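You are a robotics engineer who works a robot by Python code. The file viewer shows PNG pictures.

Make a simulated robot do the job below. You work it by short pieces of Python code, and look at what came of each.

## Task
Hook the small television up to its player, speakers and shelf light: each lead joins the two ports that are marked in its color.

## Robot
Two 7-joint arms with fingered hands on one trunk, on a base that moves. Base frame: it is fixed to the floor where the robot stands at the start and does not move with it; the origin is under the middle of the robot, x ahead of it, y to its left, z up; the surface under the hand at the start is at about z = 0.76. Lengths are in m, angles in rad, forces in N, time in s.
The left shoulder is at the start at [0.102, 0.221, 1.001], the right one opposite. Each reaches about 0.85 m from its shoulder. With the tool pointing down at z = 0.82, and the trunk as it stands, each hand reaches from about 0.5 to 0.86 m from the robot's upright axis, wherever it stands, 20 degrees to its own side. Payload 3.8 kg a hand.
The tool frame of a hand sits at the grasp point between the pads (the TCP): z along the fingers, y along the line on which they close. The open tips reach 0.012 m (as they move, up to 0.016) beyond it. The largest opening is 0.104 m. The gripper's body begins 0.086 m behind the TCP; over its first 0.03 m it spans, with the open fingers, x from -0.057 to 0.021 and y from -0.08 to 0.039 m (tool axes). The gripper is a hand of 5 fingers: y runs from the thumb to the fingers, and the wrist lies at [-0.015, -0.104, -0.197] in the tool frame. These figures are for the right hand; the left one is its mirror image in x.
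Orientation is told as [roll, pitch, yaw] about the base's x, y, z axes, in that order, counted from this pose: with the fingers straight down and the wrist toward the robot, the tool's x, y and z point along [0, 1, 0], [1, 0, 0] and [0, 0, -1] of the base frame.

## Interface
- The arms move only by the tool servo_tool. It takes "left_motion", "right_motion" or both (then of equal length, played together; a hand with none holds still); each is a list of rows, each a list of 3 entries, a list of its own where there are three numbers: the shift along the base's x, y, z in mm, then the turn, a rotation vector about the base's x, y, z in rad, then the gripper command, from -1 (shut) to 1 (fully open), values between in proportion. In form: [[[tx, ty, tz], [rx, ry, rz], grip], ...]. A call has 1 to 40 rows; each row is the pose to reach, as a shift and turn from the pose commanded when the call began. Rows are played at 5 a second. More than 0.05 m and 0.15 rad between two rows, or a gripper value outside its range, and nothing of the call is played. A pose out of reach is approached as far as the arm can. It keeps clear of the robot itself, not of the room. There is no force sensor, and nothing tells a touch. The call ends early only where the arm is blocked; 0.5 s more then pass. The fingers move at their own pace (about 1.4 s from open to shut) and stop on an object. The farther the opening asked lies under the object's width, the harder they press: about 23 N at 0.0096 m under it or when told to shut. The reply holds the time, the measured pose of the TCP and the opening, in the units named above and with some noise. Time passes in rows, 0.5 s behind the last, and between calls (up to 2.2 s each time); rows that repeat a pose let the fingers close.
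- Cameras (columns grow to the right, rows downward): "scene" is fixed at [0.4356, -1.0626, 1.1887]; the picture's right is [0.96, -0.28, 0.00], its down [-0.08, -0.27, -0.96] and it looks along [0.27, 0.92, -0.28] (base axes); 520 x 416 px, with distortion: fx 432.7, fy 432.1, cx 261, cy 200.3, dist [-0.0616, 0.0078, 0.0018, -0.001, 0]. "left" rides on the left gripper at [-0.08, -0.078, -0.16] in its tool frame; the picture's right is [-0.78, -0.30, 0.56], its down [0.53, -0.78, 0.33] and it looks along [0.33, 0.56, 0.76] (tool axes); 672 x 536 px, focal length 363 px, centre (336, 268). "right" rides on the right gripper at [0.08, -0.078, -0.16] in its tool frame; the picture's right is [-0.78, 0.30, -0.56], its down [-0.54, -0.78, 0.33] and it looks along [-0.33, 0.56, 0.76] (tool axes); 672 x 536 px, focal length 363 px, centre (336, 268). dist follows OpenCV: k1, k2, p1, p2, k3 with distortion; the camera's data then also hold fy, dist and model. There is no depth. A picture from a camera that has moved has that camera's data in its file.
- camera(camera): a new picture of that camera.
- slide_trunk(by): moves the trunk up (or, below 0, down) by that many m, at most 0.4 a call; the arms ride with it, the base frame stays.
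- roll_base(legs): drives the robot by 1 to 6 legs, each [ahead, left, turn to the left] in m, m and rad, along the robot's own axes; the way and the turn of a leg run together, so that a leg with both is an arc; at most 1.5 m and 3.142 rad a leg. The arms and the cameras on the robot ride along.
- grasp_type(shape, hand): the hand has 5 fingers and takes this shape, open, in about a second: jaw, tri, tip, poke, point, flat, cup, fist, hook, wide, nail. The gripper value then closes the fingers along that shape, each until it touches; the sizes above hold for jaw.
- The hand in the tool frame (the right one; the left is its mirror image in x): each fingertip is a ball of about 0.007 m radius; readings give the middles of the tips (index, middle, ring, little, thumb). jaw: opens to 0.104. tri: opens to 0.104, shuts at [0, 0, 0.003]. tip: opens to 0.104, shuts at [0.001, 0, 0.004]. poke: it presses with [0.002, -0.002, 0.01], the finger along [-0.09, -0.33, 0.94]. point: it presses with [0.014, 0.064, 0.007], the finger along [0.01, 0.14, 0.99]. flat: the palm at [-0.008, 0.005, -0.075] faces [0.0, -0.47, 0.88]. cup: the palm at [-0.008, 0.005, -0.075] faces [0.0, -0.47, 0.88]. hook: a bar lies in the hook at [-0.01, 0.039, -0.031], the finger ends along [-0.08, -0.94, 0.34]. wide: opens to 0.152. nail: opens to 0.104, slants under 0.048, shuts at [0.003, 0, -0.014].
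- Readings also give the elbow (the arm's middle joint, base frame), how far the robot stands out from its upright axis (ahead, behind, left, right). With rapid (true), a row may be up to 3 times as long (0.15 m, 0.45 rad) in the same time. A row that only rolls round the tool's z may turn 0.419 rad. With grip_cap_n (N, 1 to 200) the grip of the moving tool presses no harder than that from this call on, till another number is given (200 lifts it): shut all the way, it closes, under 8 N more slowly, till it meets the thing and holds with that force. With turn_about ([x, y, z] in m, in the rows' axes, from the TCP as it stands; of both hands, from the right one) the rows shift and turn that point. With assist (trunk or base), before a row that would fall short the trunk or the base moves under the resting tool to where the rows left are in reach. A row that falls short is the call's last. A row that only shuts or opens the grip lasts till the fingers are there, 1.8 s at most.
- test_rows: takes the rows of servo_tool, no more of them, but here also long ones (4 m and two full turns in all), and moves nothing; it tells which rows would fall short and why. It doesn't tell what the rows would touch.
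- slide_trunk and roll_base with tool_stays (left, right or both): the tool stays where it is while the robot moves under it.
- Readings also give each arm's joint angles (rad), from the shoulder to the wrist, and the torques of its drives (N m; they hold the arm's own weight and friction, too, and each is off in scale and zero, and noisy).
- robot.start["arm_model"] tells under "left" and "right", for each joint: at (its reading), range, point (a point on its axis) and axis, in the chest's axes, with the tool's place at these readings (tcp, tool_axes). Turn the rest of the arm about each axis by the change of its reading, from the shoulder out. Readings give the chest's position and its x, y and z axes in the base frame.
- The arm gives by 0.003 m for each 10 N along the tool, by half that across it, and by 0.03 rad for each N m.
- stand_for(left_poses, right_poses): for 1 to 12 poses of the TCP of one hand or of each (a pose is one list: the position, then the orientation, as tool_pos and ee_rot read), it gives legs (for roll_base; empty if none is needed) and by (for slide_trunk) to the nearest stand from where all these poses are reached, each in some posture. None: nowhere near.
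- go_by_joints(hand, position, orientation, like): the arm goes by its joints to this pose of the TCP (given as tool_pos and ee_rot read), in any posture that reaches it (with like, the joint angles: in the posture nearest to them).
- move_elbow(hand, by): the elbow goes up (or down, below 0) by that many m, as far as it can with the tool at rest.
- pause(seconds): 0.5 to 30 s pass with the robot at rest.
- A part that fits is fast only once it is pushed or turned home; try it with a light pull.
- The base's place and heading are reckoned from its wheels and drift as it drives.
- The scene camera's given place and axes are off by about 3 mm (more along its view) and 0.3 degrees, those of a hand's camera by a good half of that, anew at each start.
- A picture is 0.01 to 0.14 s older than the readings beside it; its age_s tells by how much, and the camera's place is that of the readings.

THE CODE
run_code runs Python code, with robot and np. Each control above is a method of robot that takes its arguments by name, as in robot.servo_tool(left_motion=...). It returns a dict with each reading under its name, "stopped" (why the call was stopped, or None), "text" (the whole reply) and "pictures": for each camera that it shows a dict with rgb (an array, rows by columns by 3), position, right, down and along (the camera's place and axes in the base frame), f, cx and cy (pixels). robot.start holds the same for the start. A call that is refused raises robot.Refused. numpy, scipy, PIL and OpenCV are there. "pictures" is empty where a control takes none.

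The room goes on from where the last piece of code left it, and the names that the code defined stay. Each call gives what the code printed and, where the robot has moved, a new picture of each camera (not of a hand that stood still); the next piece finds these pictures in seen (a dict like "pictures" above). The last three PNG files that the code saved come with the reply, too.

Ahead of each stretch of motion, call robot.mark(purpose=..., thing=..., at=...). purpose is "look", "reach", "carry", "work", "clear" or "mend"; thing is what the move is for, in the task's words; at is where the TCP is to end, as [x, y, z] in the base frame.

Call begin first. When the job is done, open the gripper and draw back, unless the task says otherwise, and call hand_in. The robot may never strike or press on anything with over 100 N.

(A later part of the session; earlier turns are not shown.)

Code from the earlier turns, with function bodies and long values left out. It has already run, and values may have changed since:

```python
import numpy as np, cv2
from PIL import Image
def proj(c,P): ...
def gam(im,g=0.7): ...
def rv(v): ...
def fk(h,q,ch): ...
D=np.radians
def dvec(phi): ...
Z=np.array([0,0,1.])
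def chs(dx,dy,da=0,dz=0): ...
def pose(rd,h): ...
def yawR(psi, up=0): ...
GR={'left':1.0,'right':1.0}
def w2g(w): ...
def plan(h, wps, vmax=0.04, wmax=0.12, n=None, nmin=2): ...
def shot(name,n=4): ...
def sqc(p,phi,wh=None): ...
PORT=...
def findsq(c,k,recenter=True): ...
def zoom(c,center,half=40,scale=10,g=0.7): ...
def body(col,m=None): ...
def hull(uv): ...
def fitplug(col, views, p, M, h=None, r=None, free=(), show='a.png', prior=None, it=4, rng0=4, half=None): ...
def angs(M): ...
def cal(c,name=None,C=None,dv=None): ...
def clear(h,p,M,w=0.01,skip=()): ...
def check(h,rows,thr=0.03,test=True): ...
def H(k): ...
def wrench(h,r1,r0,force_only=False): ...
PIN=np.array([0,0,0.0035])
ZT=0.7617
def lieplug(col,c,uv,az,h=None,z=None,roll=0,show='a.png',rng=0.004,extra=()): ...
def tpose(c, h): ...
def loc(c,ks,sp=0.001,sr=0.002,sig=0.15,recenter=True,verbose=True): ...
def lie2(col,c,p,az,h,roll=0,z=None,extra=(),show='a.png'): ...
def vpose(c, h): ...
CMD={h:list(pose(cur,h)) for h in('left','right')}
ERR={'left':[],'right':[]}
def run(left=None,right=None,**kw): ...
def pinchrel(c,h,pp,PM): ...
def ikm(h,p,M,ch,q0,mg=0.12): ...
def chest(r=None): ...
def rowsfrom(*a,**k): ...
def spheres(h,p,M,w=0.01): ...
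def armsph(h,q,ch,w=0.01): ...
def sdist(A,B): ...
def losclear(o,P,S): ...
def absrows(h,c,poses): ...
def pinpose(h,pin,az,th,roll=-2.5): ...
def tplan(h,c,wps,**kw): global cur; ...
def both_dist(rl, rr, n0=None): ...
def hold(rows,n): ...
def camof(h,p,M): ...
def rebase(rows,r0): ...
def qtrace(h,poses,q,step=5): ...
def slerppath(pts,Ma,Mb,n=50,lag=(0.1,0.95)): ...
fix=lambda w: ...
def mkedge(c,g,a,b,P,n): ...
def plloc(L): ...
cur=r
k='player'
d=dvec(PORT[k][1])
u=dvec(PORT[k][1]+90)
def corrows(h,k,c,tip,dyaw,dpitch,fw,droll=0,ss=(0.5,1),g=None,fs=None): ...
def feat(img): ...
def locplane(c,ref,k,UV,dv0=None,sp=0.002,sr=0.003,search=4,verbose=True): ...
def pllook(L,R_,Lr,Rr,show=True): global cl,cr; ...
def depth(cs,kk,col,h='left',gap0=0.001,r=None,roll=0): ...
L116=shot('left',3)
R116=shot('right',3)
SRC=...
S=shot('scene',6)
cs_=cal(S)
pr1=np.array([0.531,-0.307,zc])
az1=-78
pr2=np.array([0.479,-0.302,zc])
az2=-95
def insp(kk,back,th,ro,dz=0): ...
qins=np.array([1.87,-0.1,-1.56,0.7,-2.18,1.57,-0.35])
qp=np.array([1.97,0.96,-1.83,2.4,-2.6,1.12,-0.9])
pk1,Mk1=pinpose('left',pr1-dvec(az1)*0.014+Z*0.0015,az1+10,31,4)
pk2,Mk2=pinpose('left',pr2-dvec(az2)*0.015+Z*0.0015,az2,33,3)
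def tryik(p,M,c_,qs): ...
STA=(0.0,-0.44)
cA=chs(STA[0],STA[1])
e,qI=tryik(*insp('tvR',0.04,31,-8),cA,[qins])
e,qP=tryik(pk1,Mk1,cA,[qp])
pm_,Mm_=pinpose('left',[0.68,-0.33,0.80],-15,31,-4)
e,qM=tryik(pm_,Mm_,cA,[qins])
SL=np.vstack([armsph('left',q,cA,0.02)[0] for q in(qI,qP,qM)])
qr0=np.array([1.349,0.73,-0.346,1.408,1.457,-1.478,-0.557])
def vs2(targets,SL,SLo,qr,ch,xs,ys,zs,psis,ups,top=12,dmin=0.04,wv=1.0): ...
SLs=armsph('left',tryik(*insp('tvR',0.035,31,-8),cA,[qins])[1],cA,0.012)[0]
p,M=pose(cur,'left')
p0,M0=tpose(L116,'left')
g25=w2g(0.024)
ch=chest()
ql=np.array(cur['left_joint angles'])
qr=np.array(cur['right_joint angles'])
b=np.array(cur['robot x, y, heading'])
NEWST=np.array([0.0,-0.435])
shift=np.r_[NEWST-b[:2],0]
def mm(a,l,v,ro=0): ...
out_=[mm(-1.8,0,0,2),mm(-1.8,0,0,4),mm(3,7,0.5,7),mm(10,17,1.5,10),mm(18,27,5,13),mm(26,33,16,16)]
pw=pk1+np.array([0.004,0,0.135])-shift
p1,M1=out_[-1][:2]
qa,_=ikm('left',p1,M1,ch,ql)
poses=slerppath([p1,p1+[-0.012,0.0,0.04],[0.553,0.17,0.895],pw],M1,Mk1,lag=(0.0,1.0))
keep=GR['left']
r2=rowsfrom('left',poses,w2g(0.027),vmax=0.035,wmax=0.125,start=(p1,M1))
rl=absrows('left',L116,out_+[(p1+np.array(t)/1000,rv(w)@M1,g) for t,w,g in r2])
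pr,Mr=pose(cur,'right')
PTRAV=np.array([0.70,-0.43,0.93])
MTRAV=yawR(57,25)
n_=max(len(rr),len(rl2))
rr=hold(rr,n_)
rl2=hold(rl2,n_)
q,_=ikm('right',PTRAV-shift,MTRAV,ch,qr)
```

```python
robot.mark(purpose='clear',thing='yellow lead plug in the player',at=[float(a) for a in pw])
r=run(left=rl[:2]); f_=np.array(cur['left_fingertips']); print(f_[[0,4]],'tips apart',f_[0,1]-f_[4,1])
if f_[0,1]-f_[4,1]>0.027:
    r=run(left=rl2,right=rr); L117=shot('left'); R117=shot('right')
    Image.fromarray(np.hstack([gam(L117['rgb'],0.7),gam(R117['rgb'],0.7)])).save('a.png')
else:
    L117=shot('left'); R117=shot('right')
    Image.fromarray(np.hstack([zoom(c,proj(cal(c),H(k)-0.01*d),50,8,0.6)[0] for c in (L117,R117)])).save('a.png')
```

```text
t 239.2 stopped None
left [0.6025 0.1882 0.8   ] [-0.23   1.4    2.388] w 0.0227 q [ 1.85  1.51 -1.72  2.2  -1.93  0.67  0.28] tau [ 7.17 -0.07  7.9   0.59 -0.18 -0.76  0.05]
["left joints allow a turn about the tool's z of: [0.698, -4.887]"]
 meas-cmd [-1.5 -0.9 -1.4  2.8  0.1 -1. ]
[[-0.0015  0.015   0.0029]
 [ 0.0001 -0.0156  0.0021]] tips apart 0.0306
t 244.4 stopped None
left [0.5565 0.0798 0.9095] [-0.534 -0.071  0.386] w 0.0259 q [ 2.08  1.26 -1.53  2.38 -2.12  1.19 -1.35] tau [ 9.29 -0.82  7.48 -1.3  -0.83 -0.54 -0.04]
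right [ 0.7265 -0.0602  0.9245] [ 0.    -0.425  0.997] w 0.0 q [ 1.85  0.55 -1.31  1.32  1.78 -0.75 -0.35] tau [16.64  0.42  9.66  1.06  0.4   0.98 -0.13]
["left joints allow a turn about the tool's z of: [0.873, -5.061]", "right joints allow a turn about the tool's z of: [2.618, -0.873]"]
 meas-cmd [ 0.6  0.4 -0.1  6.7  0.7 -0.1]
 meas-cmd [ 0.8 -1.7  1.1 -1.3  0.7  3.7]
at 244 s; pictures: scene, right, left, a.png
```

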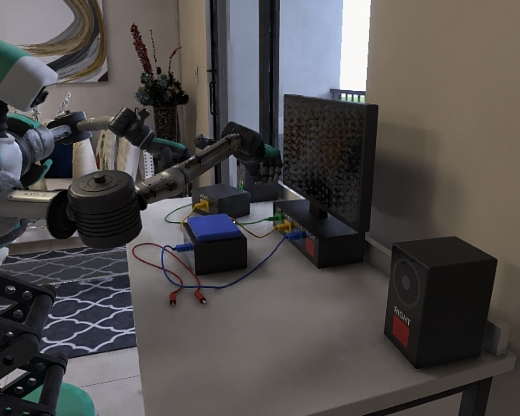

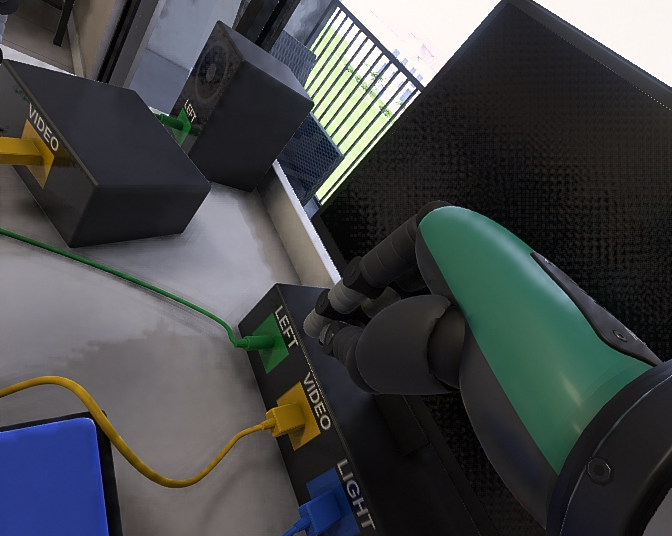

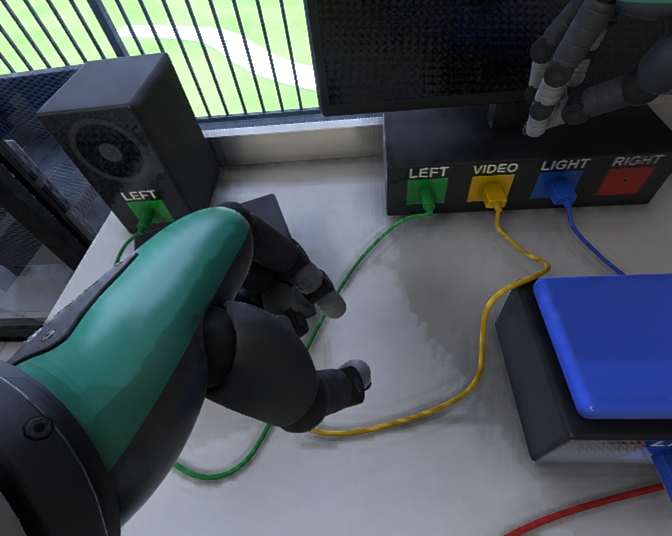

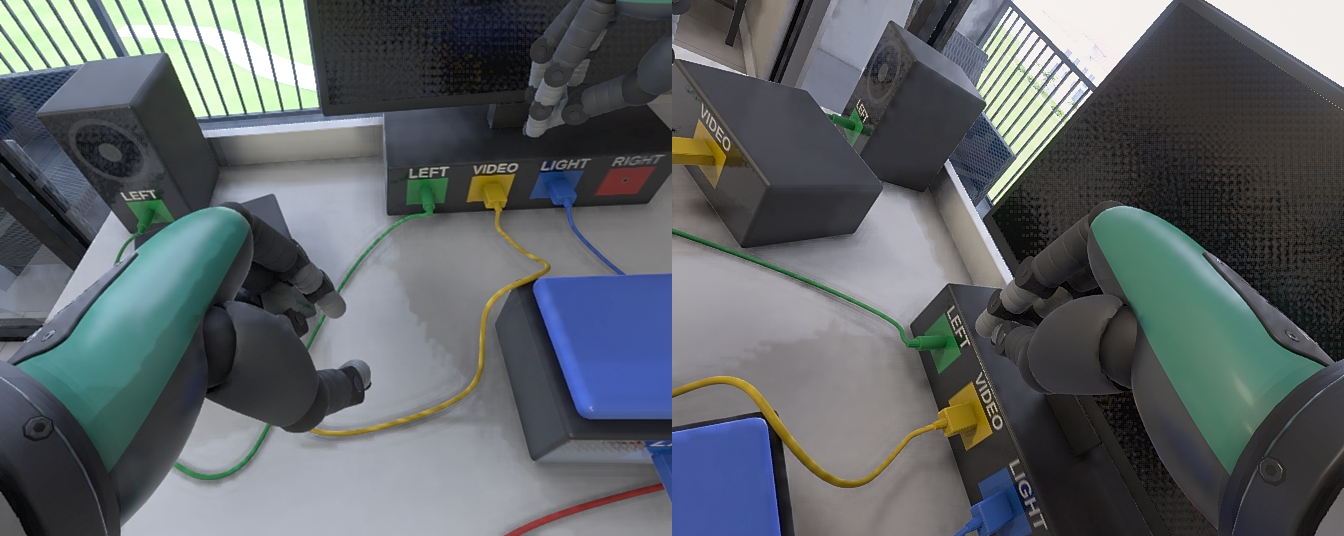

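```python
a=[zoom(R117,proj(cal(R117),H(kk)-0.008*dvec(PORT[kk][1])),30,8,0.6)[0] for kk in('player','spkL','tvG','tvY')]
Image.fromarray(np.hstack(a)).save('b.png')
robot.mark(purpose='reach',thing='a plug of the red lead',at=[float(a) for a in pw+shift])
r=robot.roll_base(legs=[[float(shift[0]),float(shift[1]),0.0]]); cur=r; print(r['stopped'],r['robot x, y, heading'],r['stands out'])
for h_ in('left','right'): CMD[h_]=list(pose(cur,h_))
L118=shot('left'); R118=shot('right'); print(pose(cur,'left')[0],pose(cur,'right')[0])
Image.fromarray(np.hstack([gam(L118['rgb'],0.7),gam(R118['rgb'],0.7)])).save('a.png')
```

```text
None [-0.0011, -0.4347, -0.006] [0.756, 0.345, 0.553, 0.425]
[ 0.5299 -0.2923  0.909 ] [ 0.6996 -0.4307  0.9228]
at 247 s; pictures: scene, right, left, b.png, a.png
```

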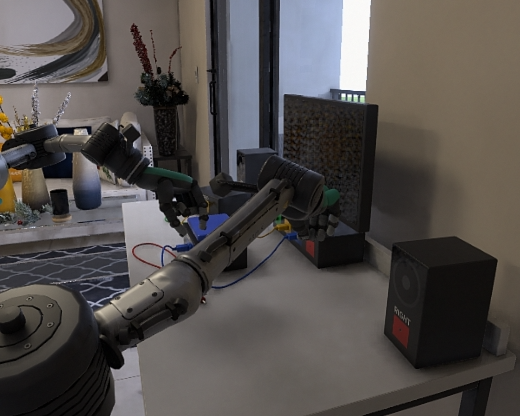

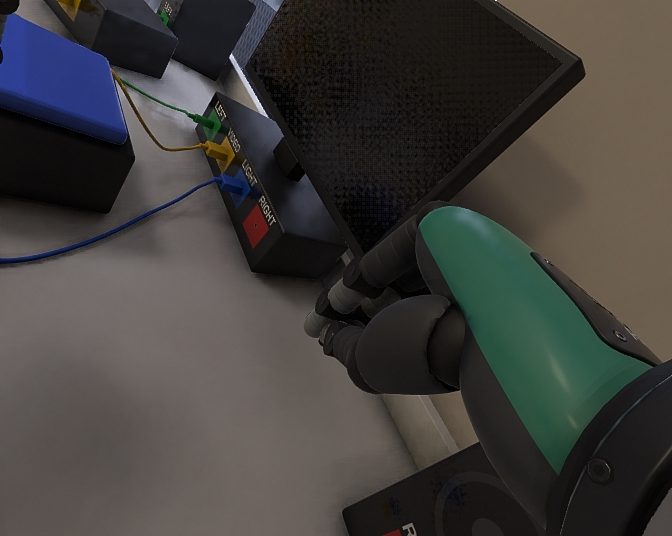

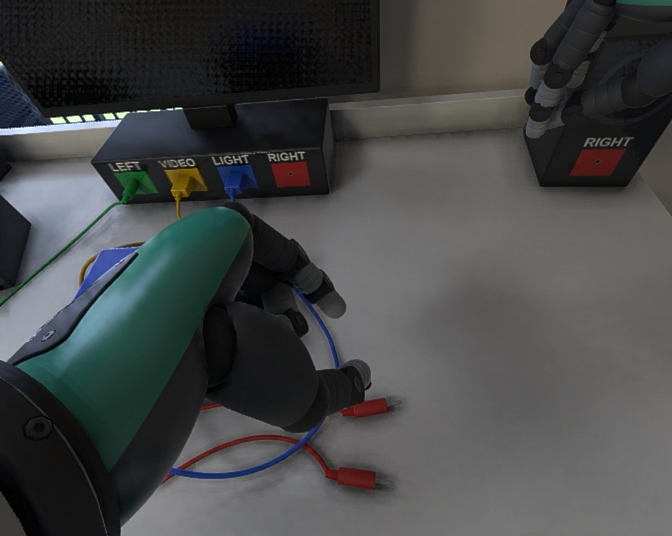

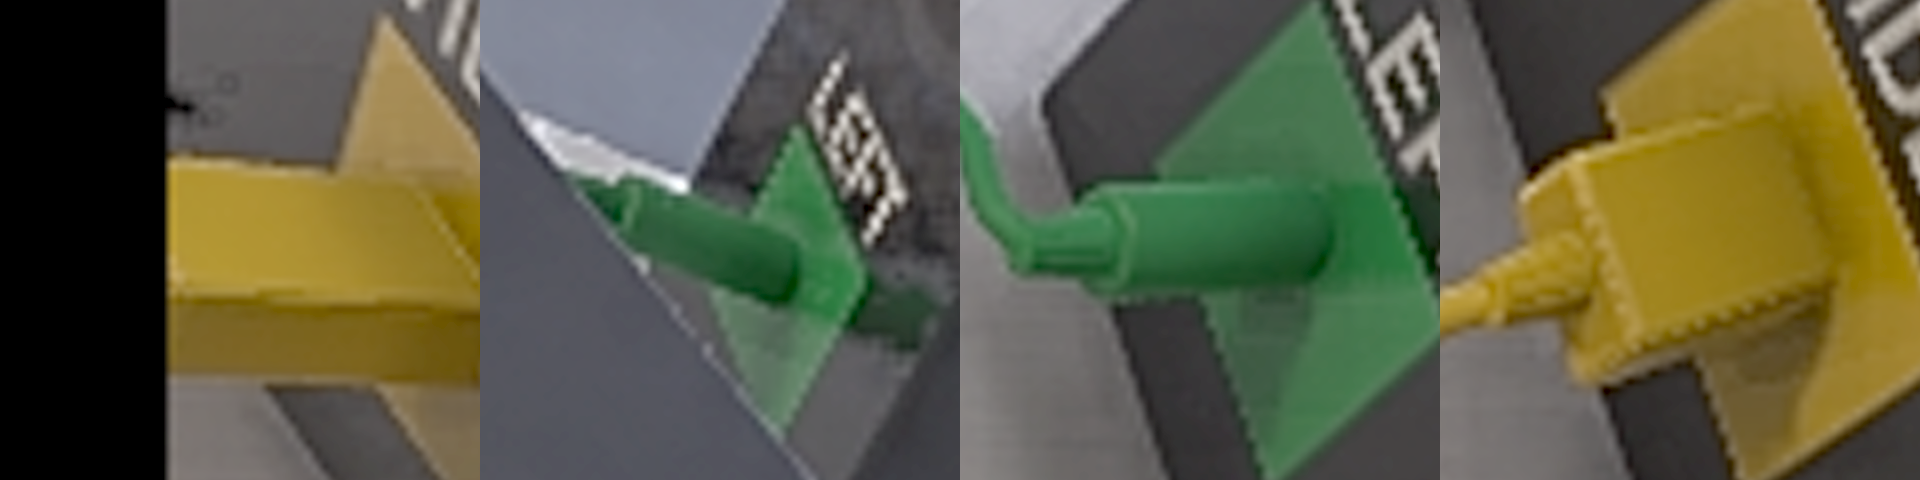

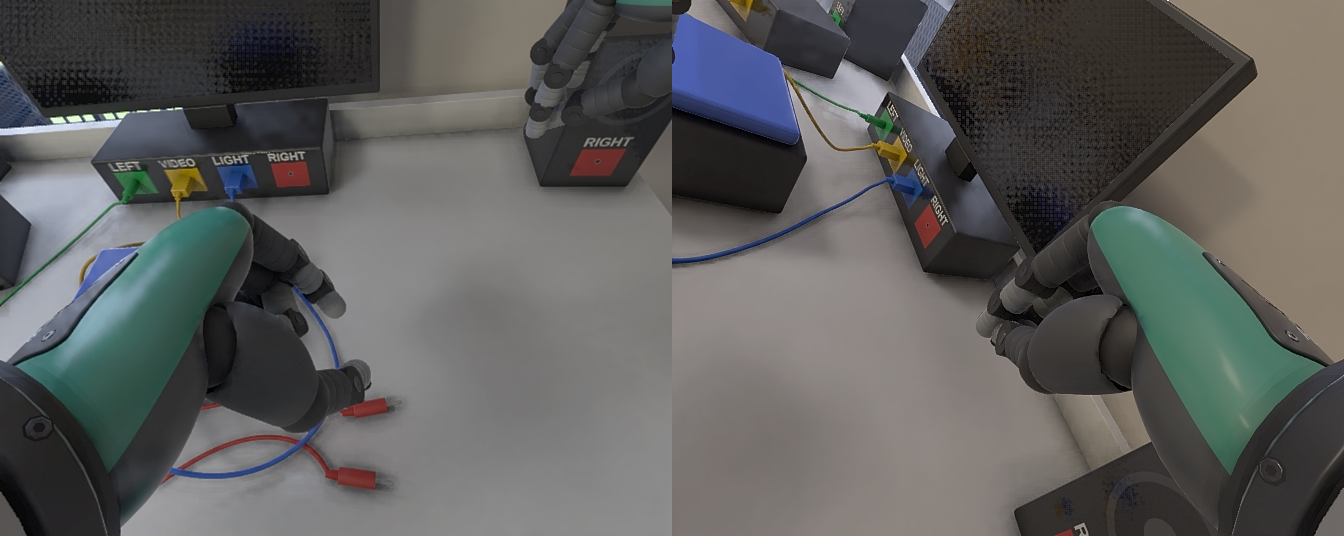

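```python
cl=loc(L118,['tvR'],sp=0.004,sr=0.003); cr=loc(R118,['tvR'],sp=0.004,sr=0.003)
print('vis-odo R',((vpose(R118,'right')[0]-tpose(R118,'right')[0])*1000).round(1),'L',((vpose(L118,'left')[0]-tpose(L118,'left')[0])*1000).round(1))
q,e=findsq(L118,'spkR'); print(q.round(1),proj(cl,sqc(*PORT['spkR'])).round(1),e)
pr1,Mr1=lie2('R',L118,pr1,az1,'left',show='a.png'); pr2,Mr2=lie2('R',L118,pr2,az2,'left',show=None)
im,T=zoom(L118,(300,400),110,5,0.7); Image.fromarray(im).save('b.png')
```

```text
left dv [ 6.3  4.1 -2.1  0.8 -1.   0.3] res [-0.05 -0.06  0.12 -0.04  0.05 -0.02 -0.12 -0.03] e [np.float64(0.11)]
right dv [-3.1  3.7 -8.6  0.6  1.9 -0. ] res [-0.08  0.   -0.07 -0.04 -0.02 -0.06 -0.03 -0.02] e [np.float64(0.02)]
vis-odo R [-8.1 -6.  -0.6] L [-4.  -6.8 -1.6]
[[582.  149. ]
 [626.  148.5]
 [609.8 175.2]
 [568.8 175.3]] [[584.2 149.1]
 [628.2 148.8]
 [611.7 175.8]
 [570.9 175.6]] 0.017643382344431302
plug [ 0.5326 -0.3131  0.7675] az -77.3 el 0.0 roll -0.1 n [59] med res 0.00 px sd mm [0.15 0.24 0.06] deg [0.9 0.2 0.9] {}
plug [ 0.4795 -0.3056  0.7675] az -93.2 el 0.0 roll 0.0 n [70] med res 0.00 px sd mm [0.09 0.18 0.06] deg [0.9 0.2 0.5] {}
at 247 s; pictures: a.png, b.png
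```

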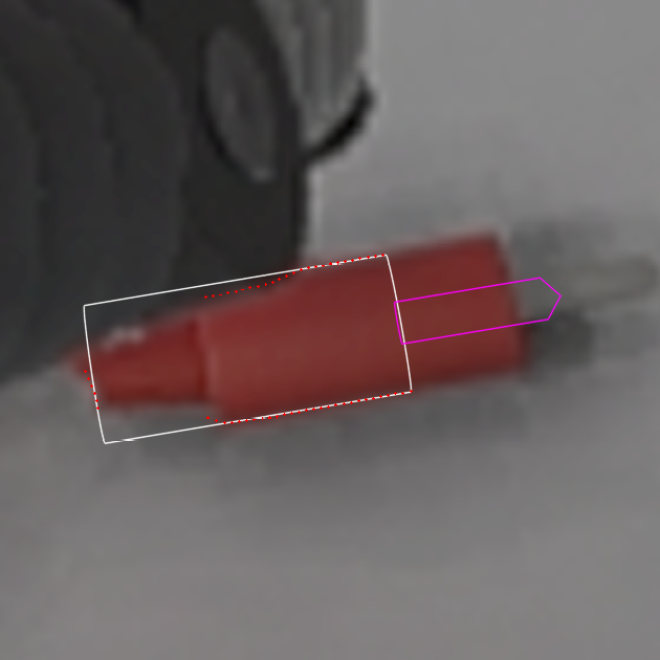

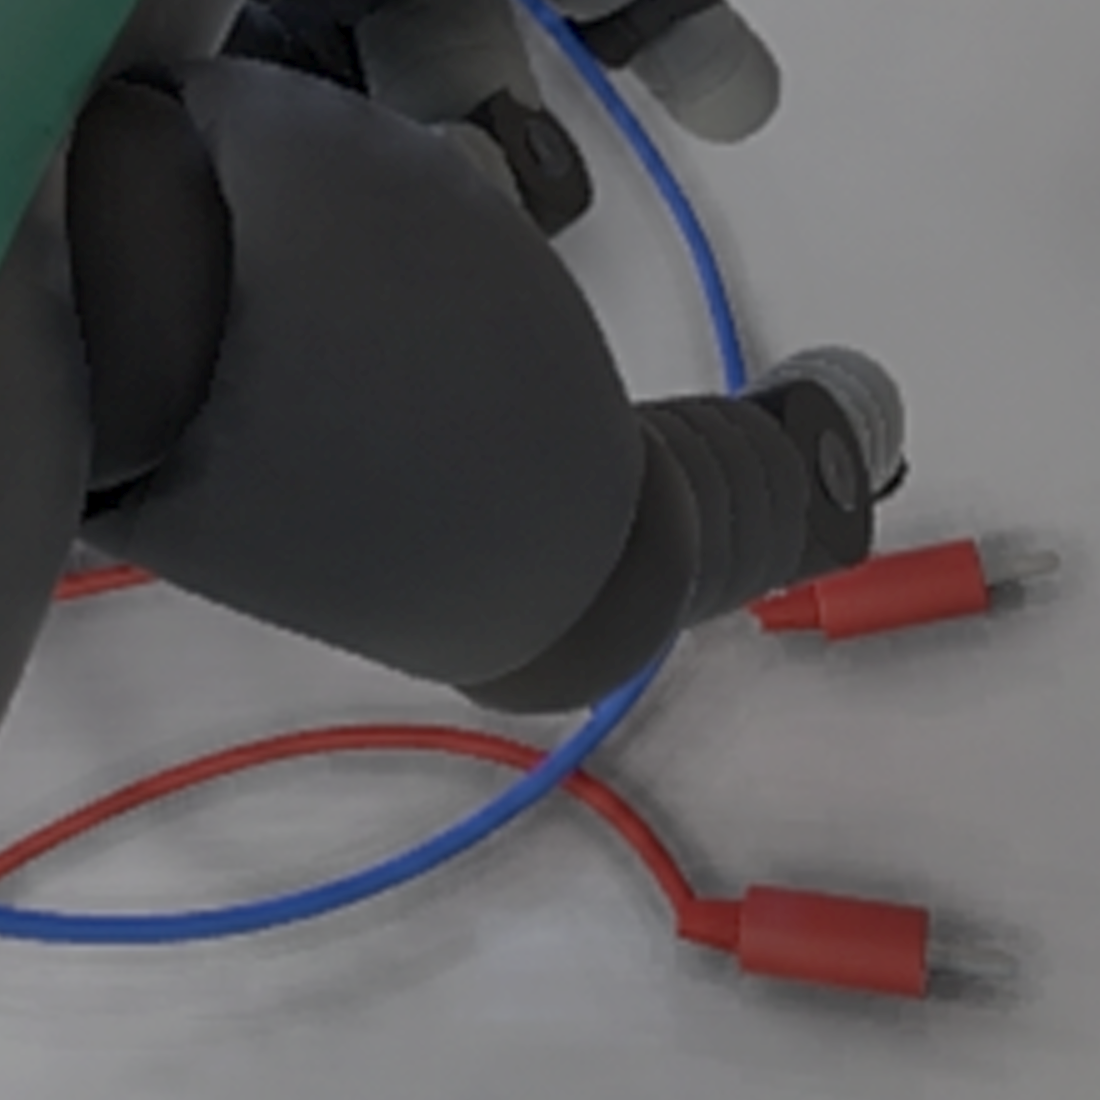

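```python
pr1,Mr1=lieplug('R',L118,(371,407.4),-77,'left',show='a.png',rng=0.002); pr2,Mr2=lieplug('R',L118,(357,478),-93,'left',show='b.png',rng=0.002)
az1=angs(Mr1)[0]; az2=angs(Mr2)[0]
for daz in(0,4,8):
    for th in(30,33):
        p,M=pinpose('left',pr1-dvec(az1)*0.015+Z*0.0015,az1+daz,th,3); print(daz,th,{a:(round(float(b[0]),3),b[1]) for a,b in clear('left',p,M,0.022).items() if b[0]<0.04})
for nm,c in(('S',S),):
    print(proj(cs_,pr1),proj(cs_,pr2))
im,T=zoom(S,proj(cs_,(pr1+pr2)/2),25,16,0.7)
for p_,M_ in((pr1,Mr1),(pr2,Mr2)):
    P,_,_=hull(proj(cs_,p_+body('R')@M_.T)); cv2.polylines(im,[np.round(T(P)*16).astype(np.int32)],True,(255,255,255),1,cv2.LINE_AA,4)
Image.fromarray(im).save('c.png')
```

```text
plug [ 0.5351 -0.3227  0.7675] az -76.2 el 0.0 roll -0.1 n [104] med res 0.00 px sd mm [0.14 0.11 0.06] deg [0.9 0.2 0.5] {}
plug [ 0.4791 -0.3149  0.7675] az -92.7 el -0.0 roll 0.0 n [122] med res 0.01 px sd mm [0.08 0.09 0.06] deg [0.9 0.2 0.3] {}
0 30 {'light': (0.008, 18), 'table': (-0.001, 0), 'lighttop': (0.023, 18)}
0 33 {'light': (0.006, 18), 'table': (-0.001, 0), 'lighttop': (0.023, 18)}
4 30 {'light': (0.011, 18), 'table': (-0.001, 0), 'lighttop': (0.025, 18)}
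4 33 {'light': (0.009, 18), 'table': (-0.001, 0), 'lighttop': (0.026, 18)}
8 30 {'light': (0.015, 18), 'table': (-0.001, 0), 'lighttop': (0.029, 18)}
8 33 {'light': (0.014, 18), 'table': (-0.001, 0), 'lighttop': (0.03, 18)}
[202.9962 300.271 ] [173.2276 302.3715]
at 247 s; pictures: a.png, b.png, c.png
```

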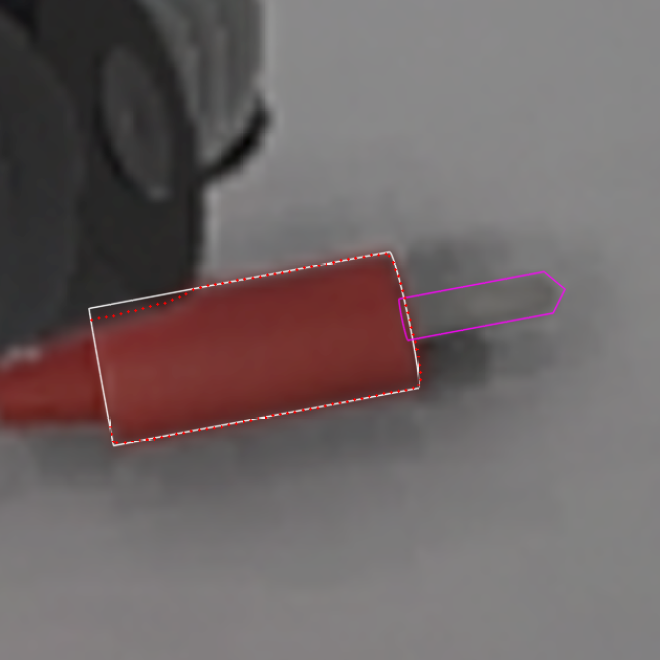

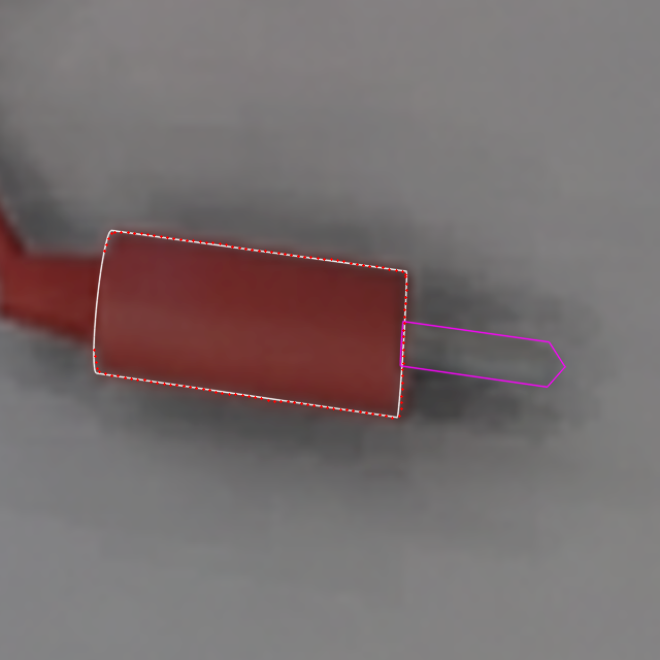

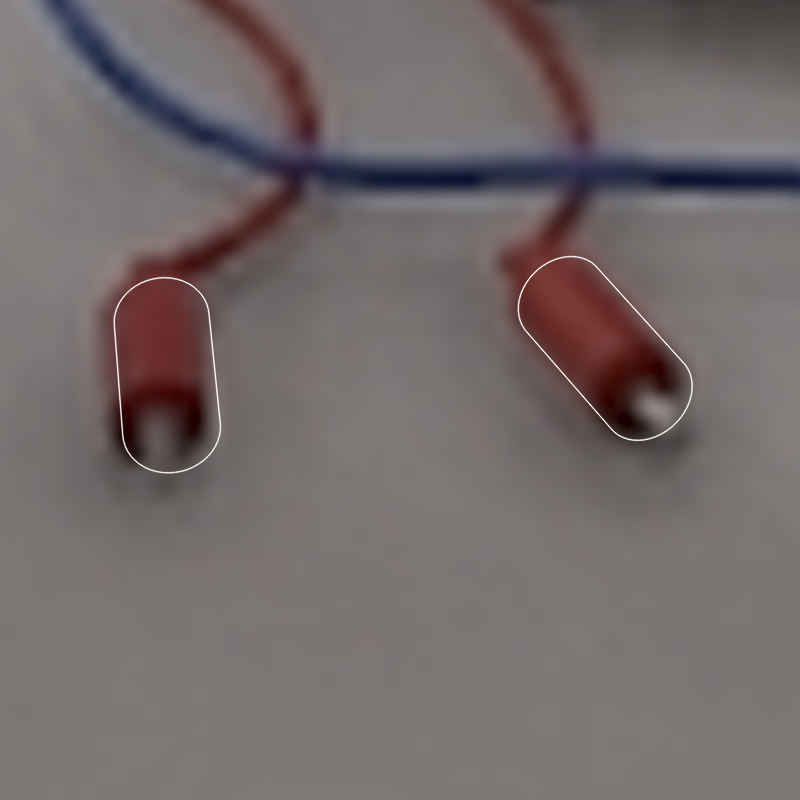

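```python
ch=chest(); qr=np.array(cur['right_joint angles']); ql=np.array(cur['left_joint angles'])
pk1,Mk1=pinpose('left',pr1-dvec(az1)*0.015+Z*0.0018,az1+4,31,3)
e,qI=tryik(*insp('tvR',0.035,31,-8),ch,[qins]); e,qP=tryik(pk1,Mk1,ch,[ql]); print(e,qP.round(2))
mids=[pinpose('left',P,a,31,r_) for P,a,r_ in(([0.58,-0.335,0.795],-50,0),([0.66,-0.325,0.80],-25,-4),([0.73,-0.27,0.803],-5,-8))]
qs=[tryik(p,M,ch,[qins,qP])[1] for p,M in mids]
SL=np.vstack([armsph('left',q,ch,0.02)[0] for q in[qI,qP]+qs]); SLs=armsph('left',qI,ch,0.012)[0]
vs2([(pr1,az1),(H('tvR'),2.6)],SL,SLs,qr,ch,[0.6,0.63,0.66,0.69,0.72],[-0.42,-0.45,-0.48,-0.51],[0.82,0.85,0.88],(60,68,76,84),(15,25,35,45),dmin=0.035)
```

```text
4.6366751159028434e-07 [ 1.8   1.22 -1.72  2.34 -2.57  0.96 -1.2 ]
0.742 [ 0.63 -0.42  0.82] 60 45 [309. 257.] 0.47 cam [ 0.48 -0.53  0.88] q [ 1.28  0.75 -1.11  1.7   1.95 -0.3  -0.82] elbow [ 0.29 -0.84  0.88] d 0.06
0.769 [ 0.63 -0.42  0.82] 60 35 [332. 227.] 0.46 cam [ 0.48 -0.51  0.91] q [ 1.56  0.77 -1.36  1.7   1.75 -0.35 -0.45] elbow [ 0.32 -0.84  0.93] d 0.05
0.771 [ 0.6  -0.42  0.82] 60 45 [323. 264.] 0.49 cam [ 0.45 -0.53  0.88] q [ 1.29  0.83 -1.16  1.83  1.84 -0.23 -0.68] elbow [ 0.28 -0.85  0.88] d 0.06
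0.785 [ 0.63 -0.45  0.82] 60 45 [298. 245.] 0.49 cam [ 0.48 -0.56  0.88] q [ 1.23  0.81 -1.04  1.71  2.06 -0.35 -0.94] elbow [ 0.28 -0.85  0.88] d 0.09
0.792 [ 0.66 -0.42  0.82] 68 25 [363. 209.] 0.44 cam [ 0.53 -0.52  0.93] q [ 1.64  0.59 -1.32  1.39  1.95 -0.69 -0.71] elbow [ 0.35 -0.8   0.94] d 0.05
0.795 [ 0.6  -0.42  0.82] 60 35 [347. 234.] 0.48 cam [ 0.45 -0.51  0.91] q [ 1.56  0.84 -1.38  1.83  1.57 -0.31 -0.25] elbow [ 0.3  -0.85  0.93] d 0.05
0.802 [ 0.66 -0.45  0.82] 68 35 [331. 224.] 0.47 cam [ 0.53 -0.56  0.91] q [ 1.42  0.67 -1.09  1.43  2.07 -0.67 -0.95] elbow [ 0.32 -0.82  0.9 ] d 0.08
0.803 [ 0.63 -0.42  0.82] 60 25 [357. 197.] 0.45 cam [ 0.49 -0.5   0.93] q [ 1.64  0.71 -1.37  1.66  1.59 -0.55 -0.24] elbow [ 0.33 -0.82  0.94] d 0.04
0.803 [ 0.63 -0.45  0.82] 68 45 [323. 264.] 0.49 cam [ 0.49 -0.58  0.88] q [ 1.22  0.74 -0.97  1.58  2.23 -0.57 -1.16] elbow [ 0.29 -0.83  0.87] d 0.08
0.806 [ 0.63 -0.45  0.82] 60 35 [322. 214.] 0.48 cam [ 0.48 -0.54  0.91] q [ 1.53  0.84 -1.32  1.71  1.89 -0.38 -0.6 ] elbow [ 0.3  -0.85  0.93] d 0.08
0.813 [ 0.6  -0.45  0.82] 60 45 [312. 253.] 0.51 cam [ 0.45 -0.56  0.88] q [ 1.18  0.87 -1.03  1.84  1.95 -0.31 -0.83] elbow [ 0.26 -0.86  0.88] d 0.08
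0.817 [ 0.6  -0.42  0.85] 60 45 [310. 282.] 0.49 cam [ 0.45 -0.53  0.91] q [ 1.47  0.87 -1.3   1.86  1.87 -0.18 -0.58] elbow [ 0.29 -0.86  0.92] d 0.04
at 247 s; pictures: none, as the robot has not moved
```

```python
vs2([(H('tvR'),2.6)],SL,SLs,qr,ch,[0.72,0.74,0.76,0.78],[-0.38,-0.40,-0.42,-0.44],[0.82,0.84,0.86],(45,52,60,68),(15,25,35,45),dmin=0.04,top=14)
print(losclear(cr['position'],H('tvR'),SLs).min(),np.linalg.norm(cr['position']-H('tvR')),cr['position'],sdist(armsph('right',qr,ch,0.01)[0],SL))
```

```text
0.332 [ 0.78 -0.38  0.82] 45 45 [178. 202.] 0.32 cam [ 0.6  -0.44  0.88] q [ 1.48  0.32 -1.18  1.06  1.79 -0.2  -0.69] elbow [ 0.36 -0.72  0.89] d 0.06
0.342 [ 0.78 -0.38  0.82] 52 45 [201. 213.] 0.33 cam [ 0.61 -0.46  0.88] q [ 1.42  0.23 -0.95  0.92  1.98 -0.44 -1.09] elbow [ 0.36 -0.7   0.88] d 0.08
0.343 [ 0.78 -0.38  0.84] 45 45 [165. 222.] 0.33 cam [ 0.6  -0.44  0.9 ] q [ 1.49  0.32 -1.14  1.09  1.62 -0.24 -0.53] elbow [ 0.37 -0.72  0.9 ] d 0.05
0.344 [ 0.76 -0.38  0.82] 45 45 [197. 210.] 0.33 cam [ 0.58 -0.44  0.88] q [ 1.5   0.4  -1.27  1.2   1.48 -0.14 -0.3 ] elbow [ 0.36 -0.74  0.9 ] d 0.06
0.346 [ 0.78 -0.4   0.82] 45 45 [166. 190.] 0.34 cam [ 0.6  -0.46  0.88] q [ 1.45  0.36 -1.12  1.09  1.8  -0.23 -0.74] elbow [ 0.36 -0.73  0.89] d 0.08
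0.347 [ 0.78 -0.38  0.82] 52 35 [219. 187.] 0.33 cam [ 0.62 -0.45  0.91] q [ 1.59  0.24 -1.18  0.88  1.89 -0.48 -0.8 ] elbow [ 0.38 -0.7   0.92] d 0.06
0.349 [ 0.76 -0.38  0.82] 45 35 [215. 183.] 0.33 cam [ 0.59 -0.43  0.91] q [ 1.65  0.38 -1.39  1.16  1.4  -0.3  -0.08] elbow [ 0.37 -0.74  0.93] d 0.04
0.351 [ 0.78 -0.4   0.82] 45 35 [184. 162.] 0.33 cam [ 0.61 -0.45  0.91] q [ 1.64  0.35 -1.35  1.05  1.66 -0.32 -0.39] elbow [ 0.37 -0.73  0.93] d 0.06
0.353 [ 0.78 -0.38  0.82] 60 45 [225. 225.] 0.34 cam [ 0.63 -0.49  0.88] q [ 1.48  0.13 -0.87  0.68  2.14 -0.69 -1.36] elbow [ 0.37 -0.67  0.9 ] d 0.09
0.353 [ 0.78 -0.38  0.84] 52 45 [188. 232.] 0.34 cam [ 0.61 -0.46  0.9 ] q [ 1.47  0.26 -1.01  0.95  1.98 -0.43 -1.02] elbow [ 0.37 -0.71  0.89] d 0.07
0.354 [ 0.76 -0.38  0.82] 52 45 [219. 221.] 0.34 cam [ 0.59 -0.46  0.88] q [ 1.39  0.31 -1.01  1.08  1.91 -0.38 -0.95] elbow [ 0.36 -0.72  0.88] d 0.08
0.355 [ 0.76 -0.38  0.84] 45 45 [184. 229.] 0.34 cam [ 0.58 -0.44  0.9 ] q [ 1.5   0.4  -1.21  1.22  1.36 -0.19 -0.21] elbow [ 0.36 -0.74  0.9 ] d 0.05
0.357 [ 0.78 -0.38  0.86] 45 45 [152. 242.] 0.33 cam [ 0.6  -0.44  0.92] q [ 1.56  0.35 -1.21  1.11  1.6  -0.23 -0.43] elbow [ 0.37 -0.73  0.92] d 0.04
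0.357 [ 0.78 -0.38  0.82] 60 35 [244. 199.] 0.34 cam [ 0.63 -0.47  0.91] q [ 1.6   0.13 -1.03  0.63  2.03 -0.72 -1.13] elbow [ 0.38 -0.67  0.93] d 0.08
0.015266991863637927 0.4624443486343369 [ 0.5531 -0.51    1.037 ] 0.05358725467359438
at 247 s; pictures: none, as the robot has not moved
```

```python
def vfix(c,h):
    pv,Mv=vpose(c,h); pt,Mt=tpose(c,h)
    return lambda p,M,g=None:(np.array(p)-pv+pt,M@Mv.T@Mt,g)
fl=vfix(L118,'left'); fr=vfix(R118,'right')
PV=np.array([0.765,-0.39,0.835]); MV=yawR(50,40)
ph_=pk1+Z*0.022
rl=tplan('left',L118,[fl(pk1+[0.001,-0.003,0.07],Mk1),fl(ph_,Mk1,w2g(0.025))],vmax=0.028)
rr=tplan('right',R118,[fr(PV,MV)],vmax=0.028)
n_=max(len(rr),len(rl)); rr=hold(rr,n_); rl=hold(rl,n_); print(n_)
check('left',rl,test=False); check('right',rr,thr=0.06,test=False); both_dist(rl,rr)
t=robot.test_rows(left_motion=rl,right_motion=rr)['text'].split('\n')[:-1]; print(t)
if 'every row' in t[0]:
    robot.mark(purpose='reach',thing='a plug of the red lead',at=[float(a) for a in pk1])
    r=run(left=rl,right=rr); L119=shot('left'); R119=shot('right')
    cl=loc(L119,['tvR'],sp=0.004,sr=0.003); cr=loc(R119,['tvR'],sp=0.004,sr=0.003)
    print('vis-odo R',((vpose(R119,'right')[0]-tpose(R119,'right')[0])*1000).round(1),'L',((vpose(L119,'left')[0]-tpose(L119,'left')[0])*1000).round(1))
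    Image.fromarray(np.hstack([gam(L119['rgb'],0.7),gam(R119['rgb'],0.7)])).save('b.png')
```

```text
7
7 rows; clearance {'light': (0.0052, 'part', 18, 'row', 6), 'table': (0.0228, 'part', 0, 'row', 6), 'lighttop': (0.0147, 'part', 18, 'row', 6)}
7 rows; clearance {'spkR': (0.0554, 'part', 19, 'row', 6), 'table': (0.0548, 'part', 0, 'row', 6)}
arm distance [0.18 0.18 0.17 0.17 0.17 0.17 0.17]
end q [ 1.87  1.24 -1.71  2.35 -2.46  0.97 -1.25] [ 1.57  0.33 -1.23  1.04  1.9  -0.35 -0.73]
['every row is in reach', 'left fingertips at the last pose, as now bent (base frame): [[0.554, -0.296, 0.793], [0.519, -0.271, 0.831], [0.51, -0.255, 0.831], [0.505, -0.243, 0.83], [0.514, -0.307, 0.792]]']
t 249.1 stopped None
left [ 0.5342 -0.2999  0.7957] [-0.541 -0.055  0.315] w 0.0252 q [ 1.82  1.25 -1.66  2.35 -2.47  0.97 -1.26] tau [ 9.14  0.34  7.52  0.92 -0.7  -0.24  0.01]
right [ 0.7719 -0.3845  0.8335] [ 0.003 -0.696  0.868] w 0.0 q [ 1.53  0.32 -1.16  1.04  1.81 -0.38 -0.71] tau [18.62  0.06  7.8   4.22  0.3   0.93 -0.05]
["left joints allow a turn about the tool's z of: [0.698, -5.061]", "right joints allow a turn about the tool's z of: [0.0, -0.524]"]
 meas-cmd [-0.1  0.9 -0.4 -1.3 -3.7  3.5]
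 meas-cmd [-0.5 -1.3  0.   2.3  0.5 -3.2]
left dv [ 7.1  3.7 -3.4  0.5 -0.8 -0.2] res [-0.04  0.   -0.   -0.03  0.02 -0.06 -0.02 -0.02] e [np.float64(0.09)]
right dv [-0.8  1.7 -7.9  0.7  0.4 -0.6] res [-0.08  0.03 -0.06  0.01 -0.01 -0.01 -0.04  0.02] e [np.float64(0.02)]
vis-odo R [-6.9 -4.4 -0.1] L [-5.  -7.4 -0.2]
at 249 s; pictures: scene, right, left, b.png
```

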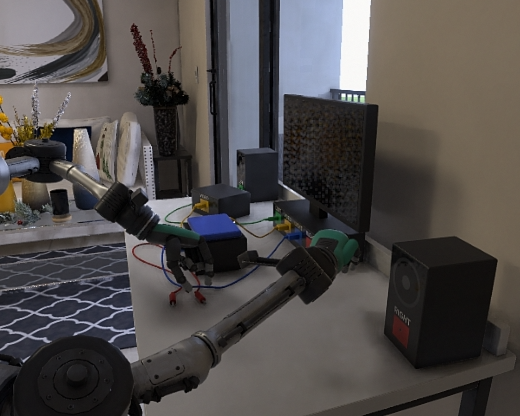

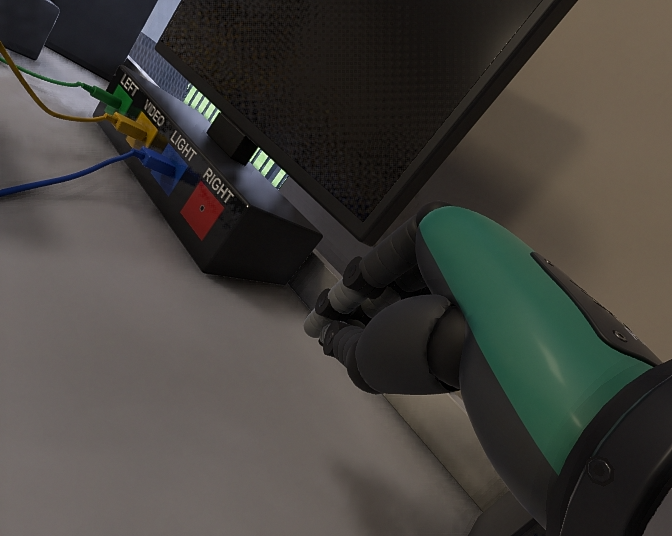

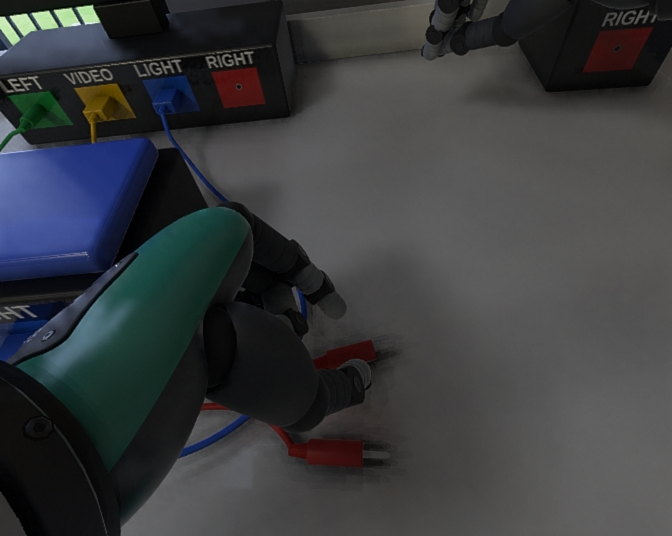

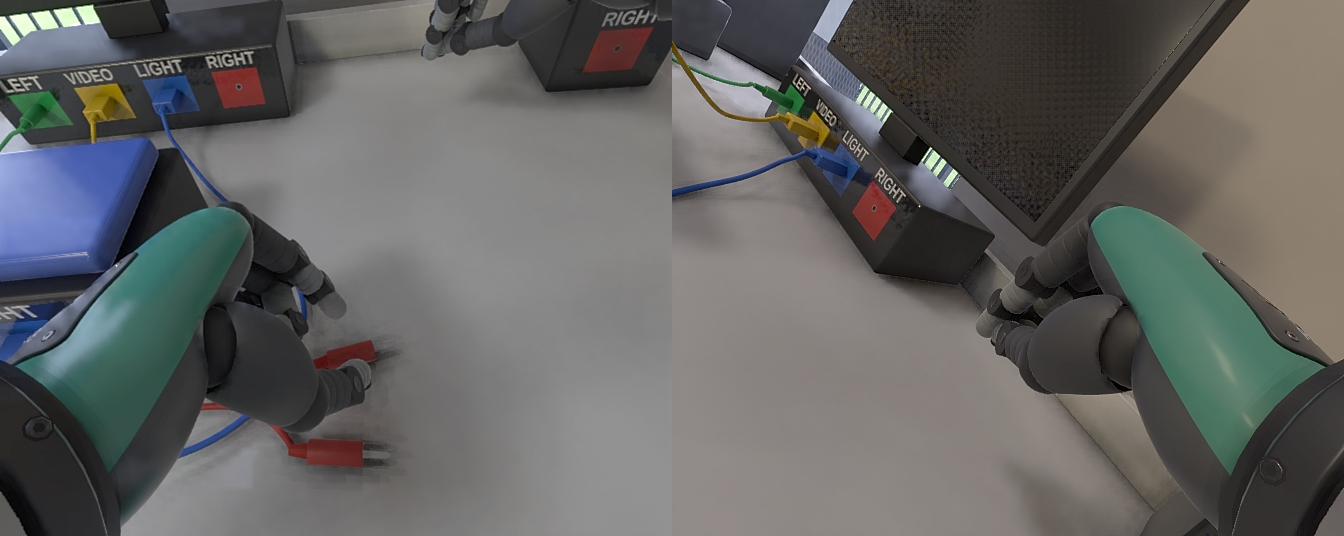

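```python
pa,Ma=lie2('R',L119,pr1,az1,'left',show='a.png'); pb,Mb=lie2('R',L119,pr2,az2,'left',show=None)
# free height from two views, on the free plug r2
cA_=cal(L118); cB_=cal(L119)
pf,Mf=fitplug('R',[cA_,cB_],pb,Mb,None,None,show=None,prior=lambda p,M:np.r_[[M[2,0]/0.02]*60],rng0=3)
pf,Mf=fitplug('R',[cB_],pb,Mb,None,None,show=None,prior=lambda p,M:np.r_[[M[2,0]/0.02]*60],rng0=3)
pinchrel(L119,'left',pa,Ma); print(cur['left_fingertips'])
S2=shot('scene',4); im,T=zoom(S2,proj(cal(S2),pr1+[0,0.03,0.03]),50,10,0.6); Image.fromarray(im).save('b.png')
print(vpose(L119,'left')[0],ERR['left'][-8:])
```

```text
plug [ 0.534  -0.3227  0.7675] az -76.0 el -0.0 roll -0.0 n [74] med res 0.00 px sd mm [0.08 0.07 0.06] deg [0.9 0.2 0.6] {}
plug [ 0.478  -0.3149  0.7675] az -92.8 el -0.1 roll -0.1 n [180] med res 0.02 px sd mm [0.04 0.06 0.06] deg [0.9 0.2 0.1] {}
plug [ 0.4785 -0.3147  0.7653] az -92.8 el -0.1 roll -0.1 n [106, 177] med res 0.13 px sd mm [0.11 0.06 0.55] deg [0.9 0.2 0.2] {}
plug [ 0.4781 -0.3149  0.7672] az -92.8 el -0.1 roll -0.2 n [180] med res 0.06 px sd mm [0.11 0.07 0.59] deg [0.9 0.2 0.2] {}
pinch in the plug frame [-15.7   0.5  24.4] tips [[-17.0, 19.7, 24.7], [-15.2, -20.0, 23.5]]
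[[0.0004, 0.0192, 0.0041], [0.0082, -0.0035, -0.0468], [0.0252, -0.0069, -0.0562], [0.0357, -0.008, -0.0623], [0.0007, -0.0205, 0.0028]]
[ 0.53   -0.3057  0.7949] [array([-0.6648, -0.8956, -2.1864,  0.2909, -2.104 , -1.1154]), array([-1.9216, -0.8832,  0.6189, -1.6511,  2.5761, -6.3648]), array([-7.9072, -3.0823, -0.6811,  0.1219,  0.54  , -2.5014]), array([-6.6938, -3.0444, -0.7811, -0.0585, -0.4957, -3.519 ]), array([ 1.9115, -0.5701, -0.7811,  0.4946, -3.0654, -0.6103]), array([-1.5439, -0.8778, -1.3772,  2.834 ,  0.104 , -1.0159]), array([ 0.5553,  0.362 , -0.0726,  6.6561,  0.67  , -0.1244]), array([-0.1349,  0.9433, -0.3973, -1.2965, -3.6922,  3.5211])]
at 249 s; pictures: a.png, b.png
```

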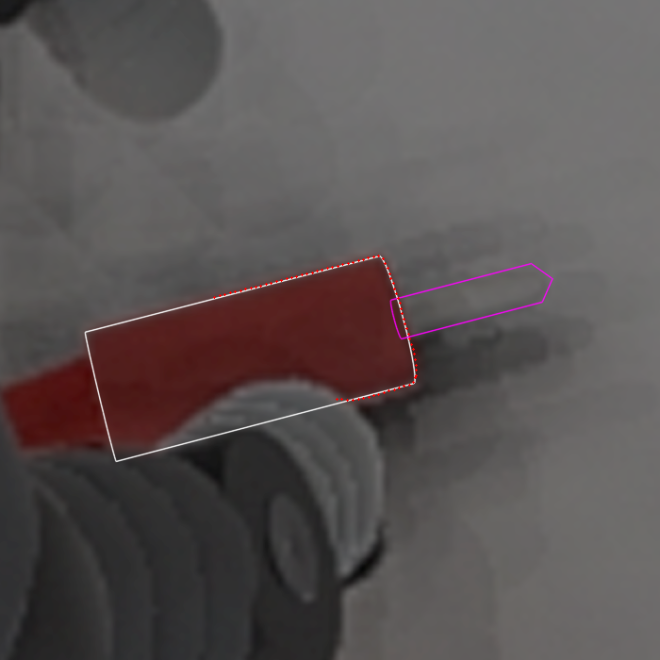

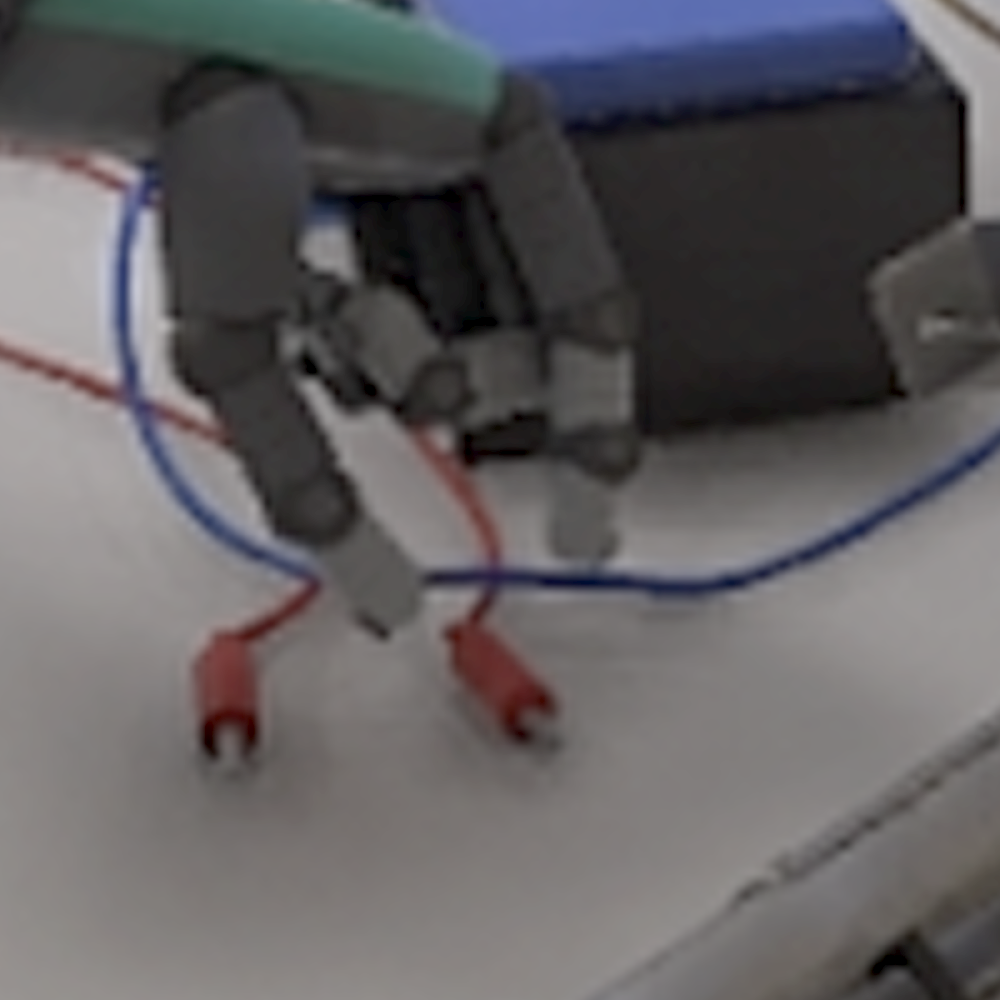

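```python
pr1,Mr1=pa,Ma; pr2,Mr2=pb,Mb; az1=angs(Mr1)[0]; az2=angs(Mr2)[0]
t=Mr1@np.array([0.5,-0.3,0]); free1=cur
rows=[[[float(t[0]*s_),float(t[1]*s_),-z],[0,0,0],g] for s_,z,g in((0.5,8,w2g(0.024)),(1,16,w2g(0.022)),(1,21,w2g(0.020)),(1,23.6,w2g(0.020)))]
r=run(left=rows); print(cur['left_fingertips'],wrench('left',cur,free1,True).round(1))
L120=shot('left'); cl=loc(L120,['tvR'],sp=0.004,sr=0.003); pa,Ma=lie2('R',L120,pr1,az1,'left',show='a.png'); pinchrel(L120,'left',pa,Ma); print(vpose(L120,'left')[0])
S2=shot('scene',4); im,T=zoom(S2,proj(cal(S2),pr1+[0,0.02,0.01]),30,14,0.6); Image.fromarray(im).save('b.png')
```

```text
t 250.4 stopped None
left [ 0.5333 -0.2989  0.7721] [-0.541 -0.055  0.315] w 0.0192 q [ 1.79  1.24 -1.72  2.33 -2.56  0.94 -1.22] tau [ 8.25  0.63  6.63  0.81 -0.3  -0.24 -0.08]
["left joints allow a turn about the tool's z of: [0.698, -5.061]"]
 meas-cmd [-0.9  2.5 -0.4 -1.3 -3.7  3.5]
[[-0.0015, 0.015, 0.0039], [0.0086, -0.0035, -0.0478], [0.0252, -0.0069, -0.0562], [0.0357, -0.008, -0.0623], [-0.0012, -0.0142, 0.002]] [0.6 0.5 2.2]
left dv [ 6.1  3.9 -3.7 -0.  -0.8  0.6] res [ 0.04 -0.03  0.03 -0.03  0.   -0.09  0.02 -0.08] e [np.float64(0.08)]
plug [ 0.5317 -0.323   0.7675] az -77.1 el 0.0 roll -0.0 n [106] med res 0.00 px sd mm [0.07 0.07 0.06] deg [0.9 0.2 0.3] {}
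pinch in the plug frame [-16.1   2.2   1.3] tips [[-16.0, 17.2, 2.6], [-14.6, -12.0, 2.5]]
[ 0.5296 -0.3051  0.7718]
at 250 s; pictures: scene, left, a.png, b.png
```

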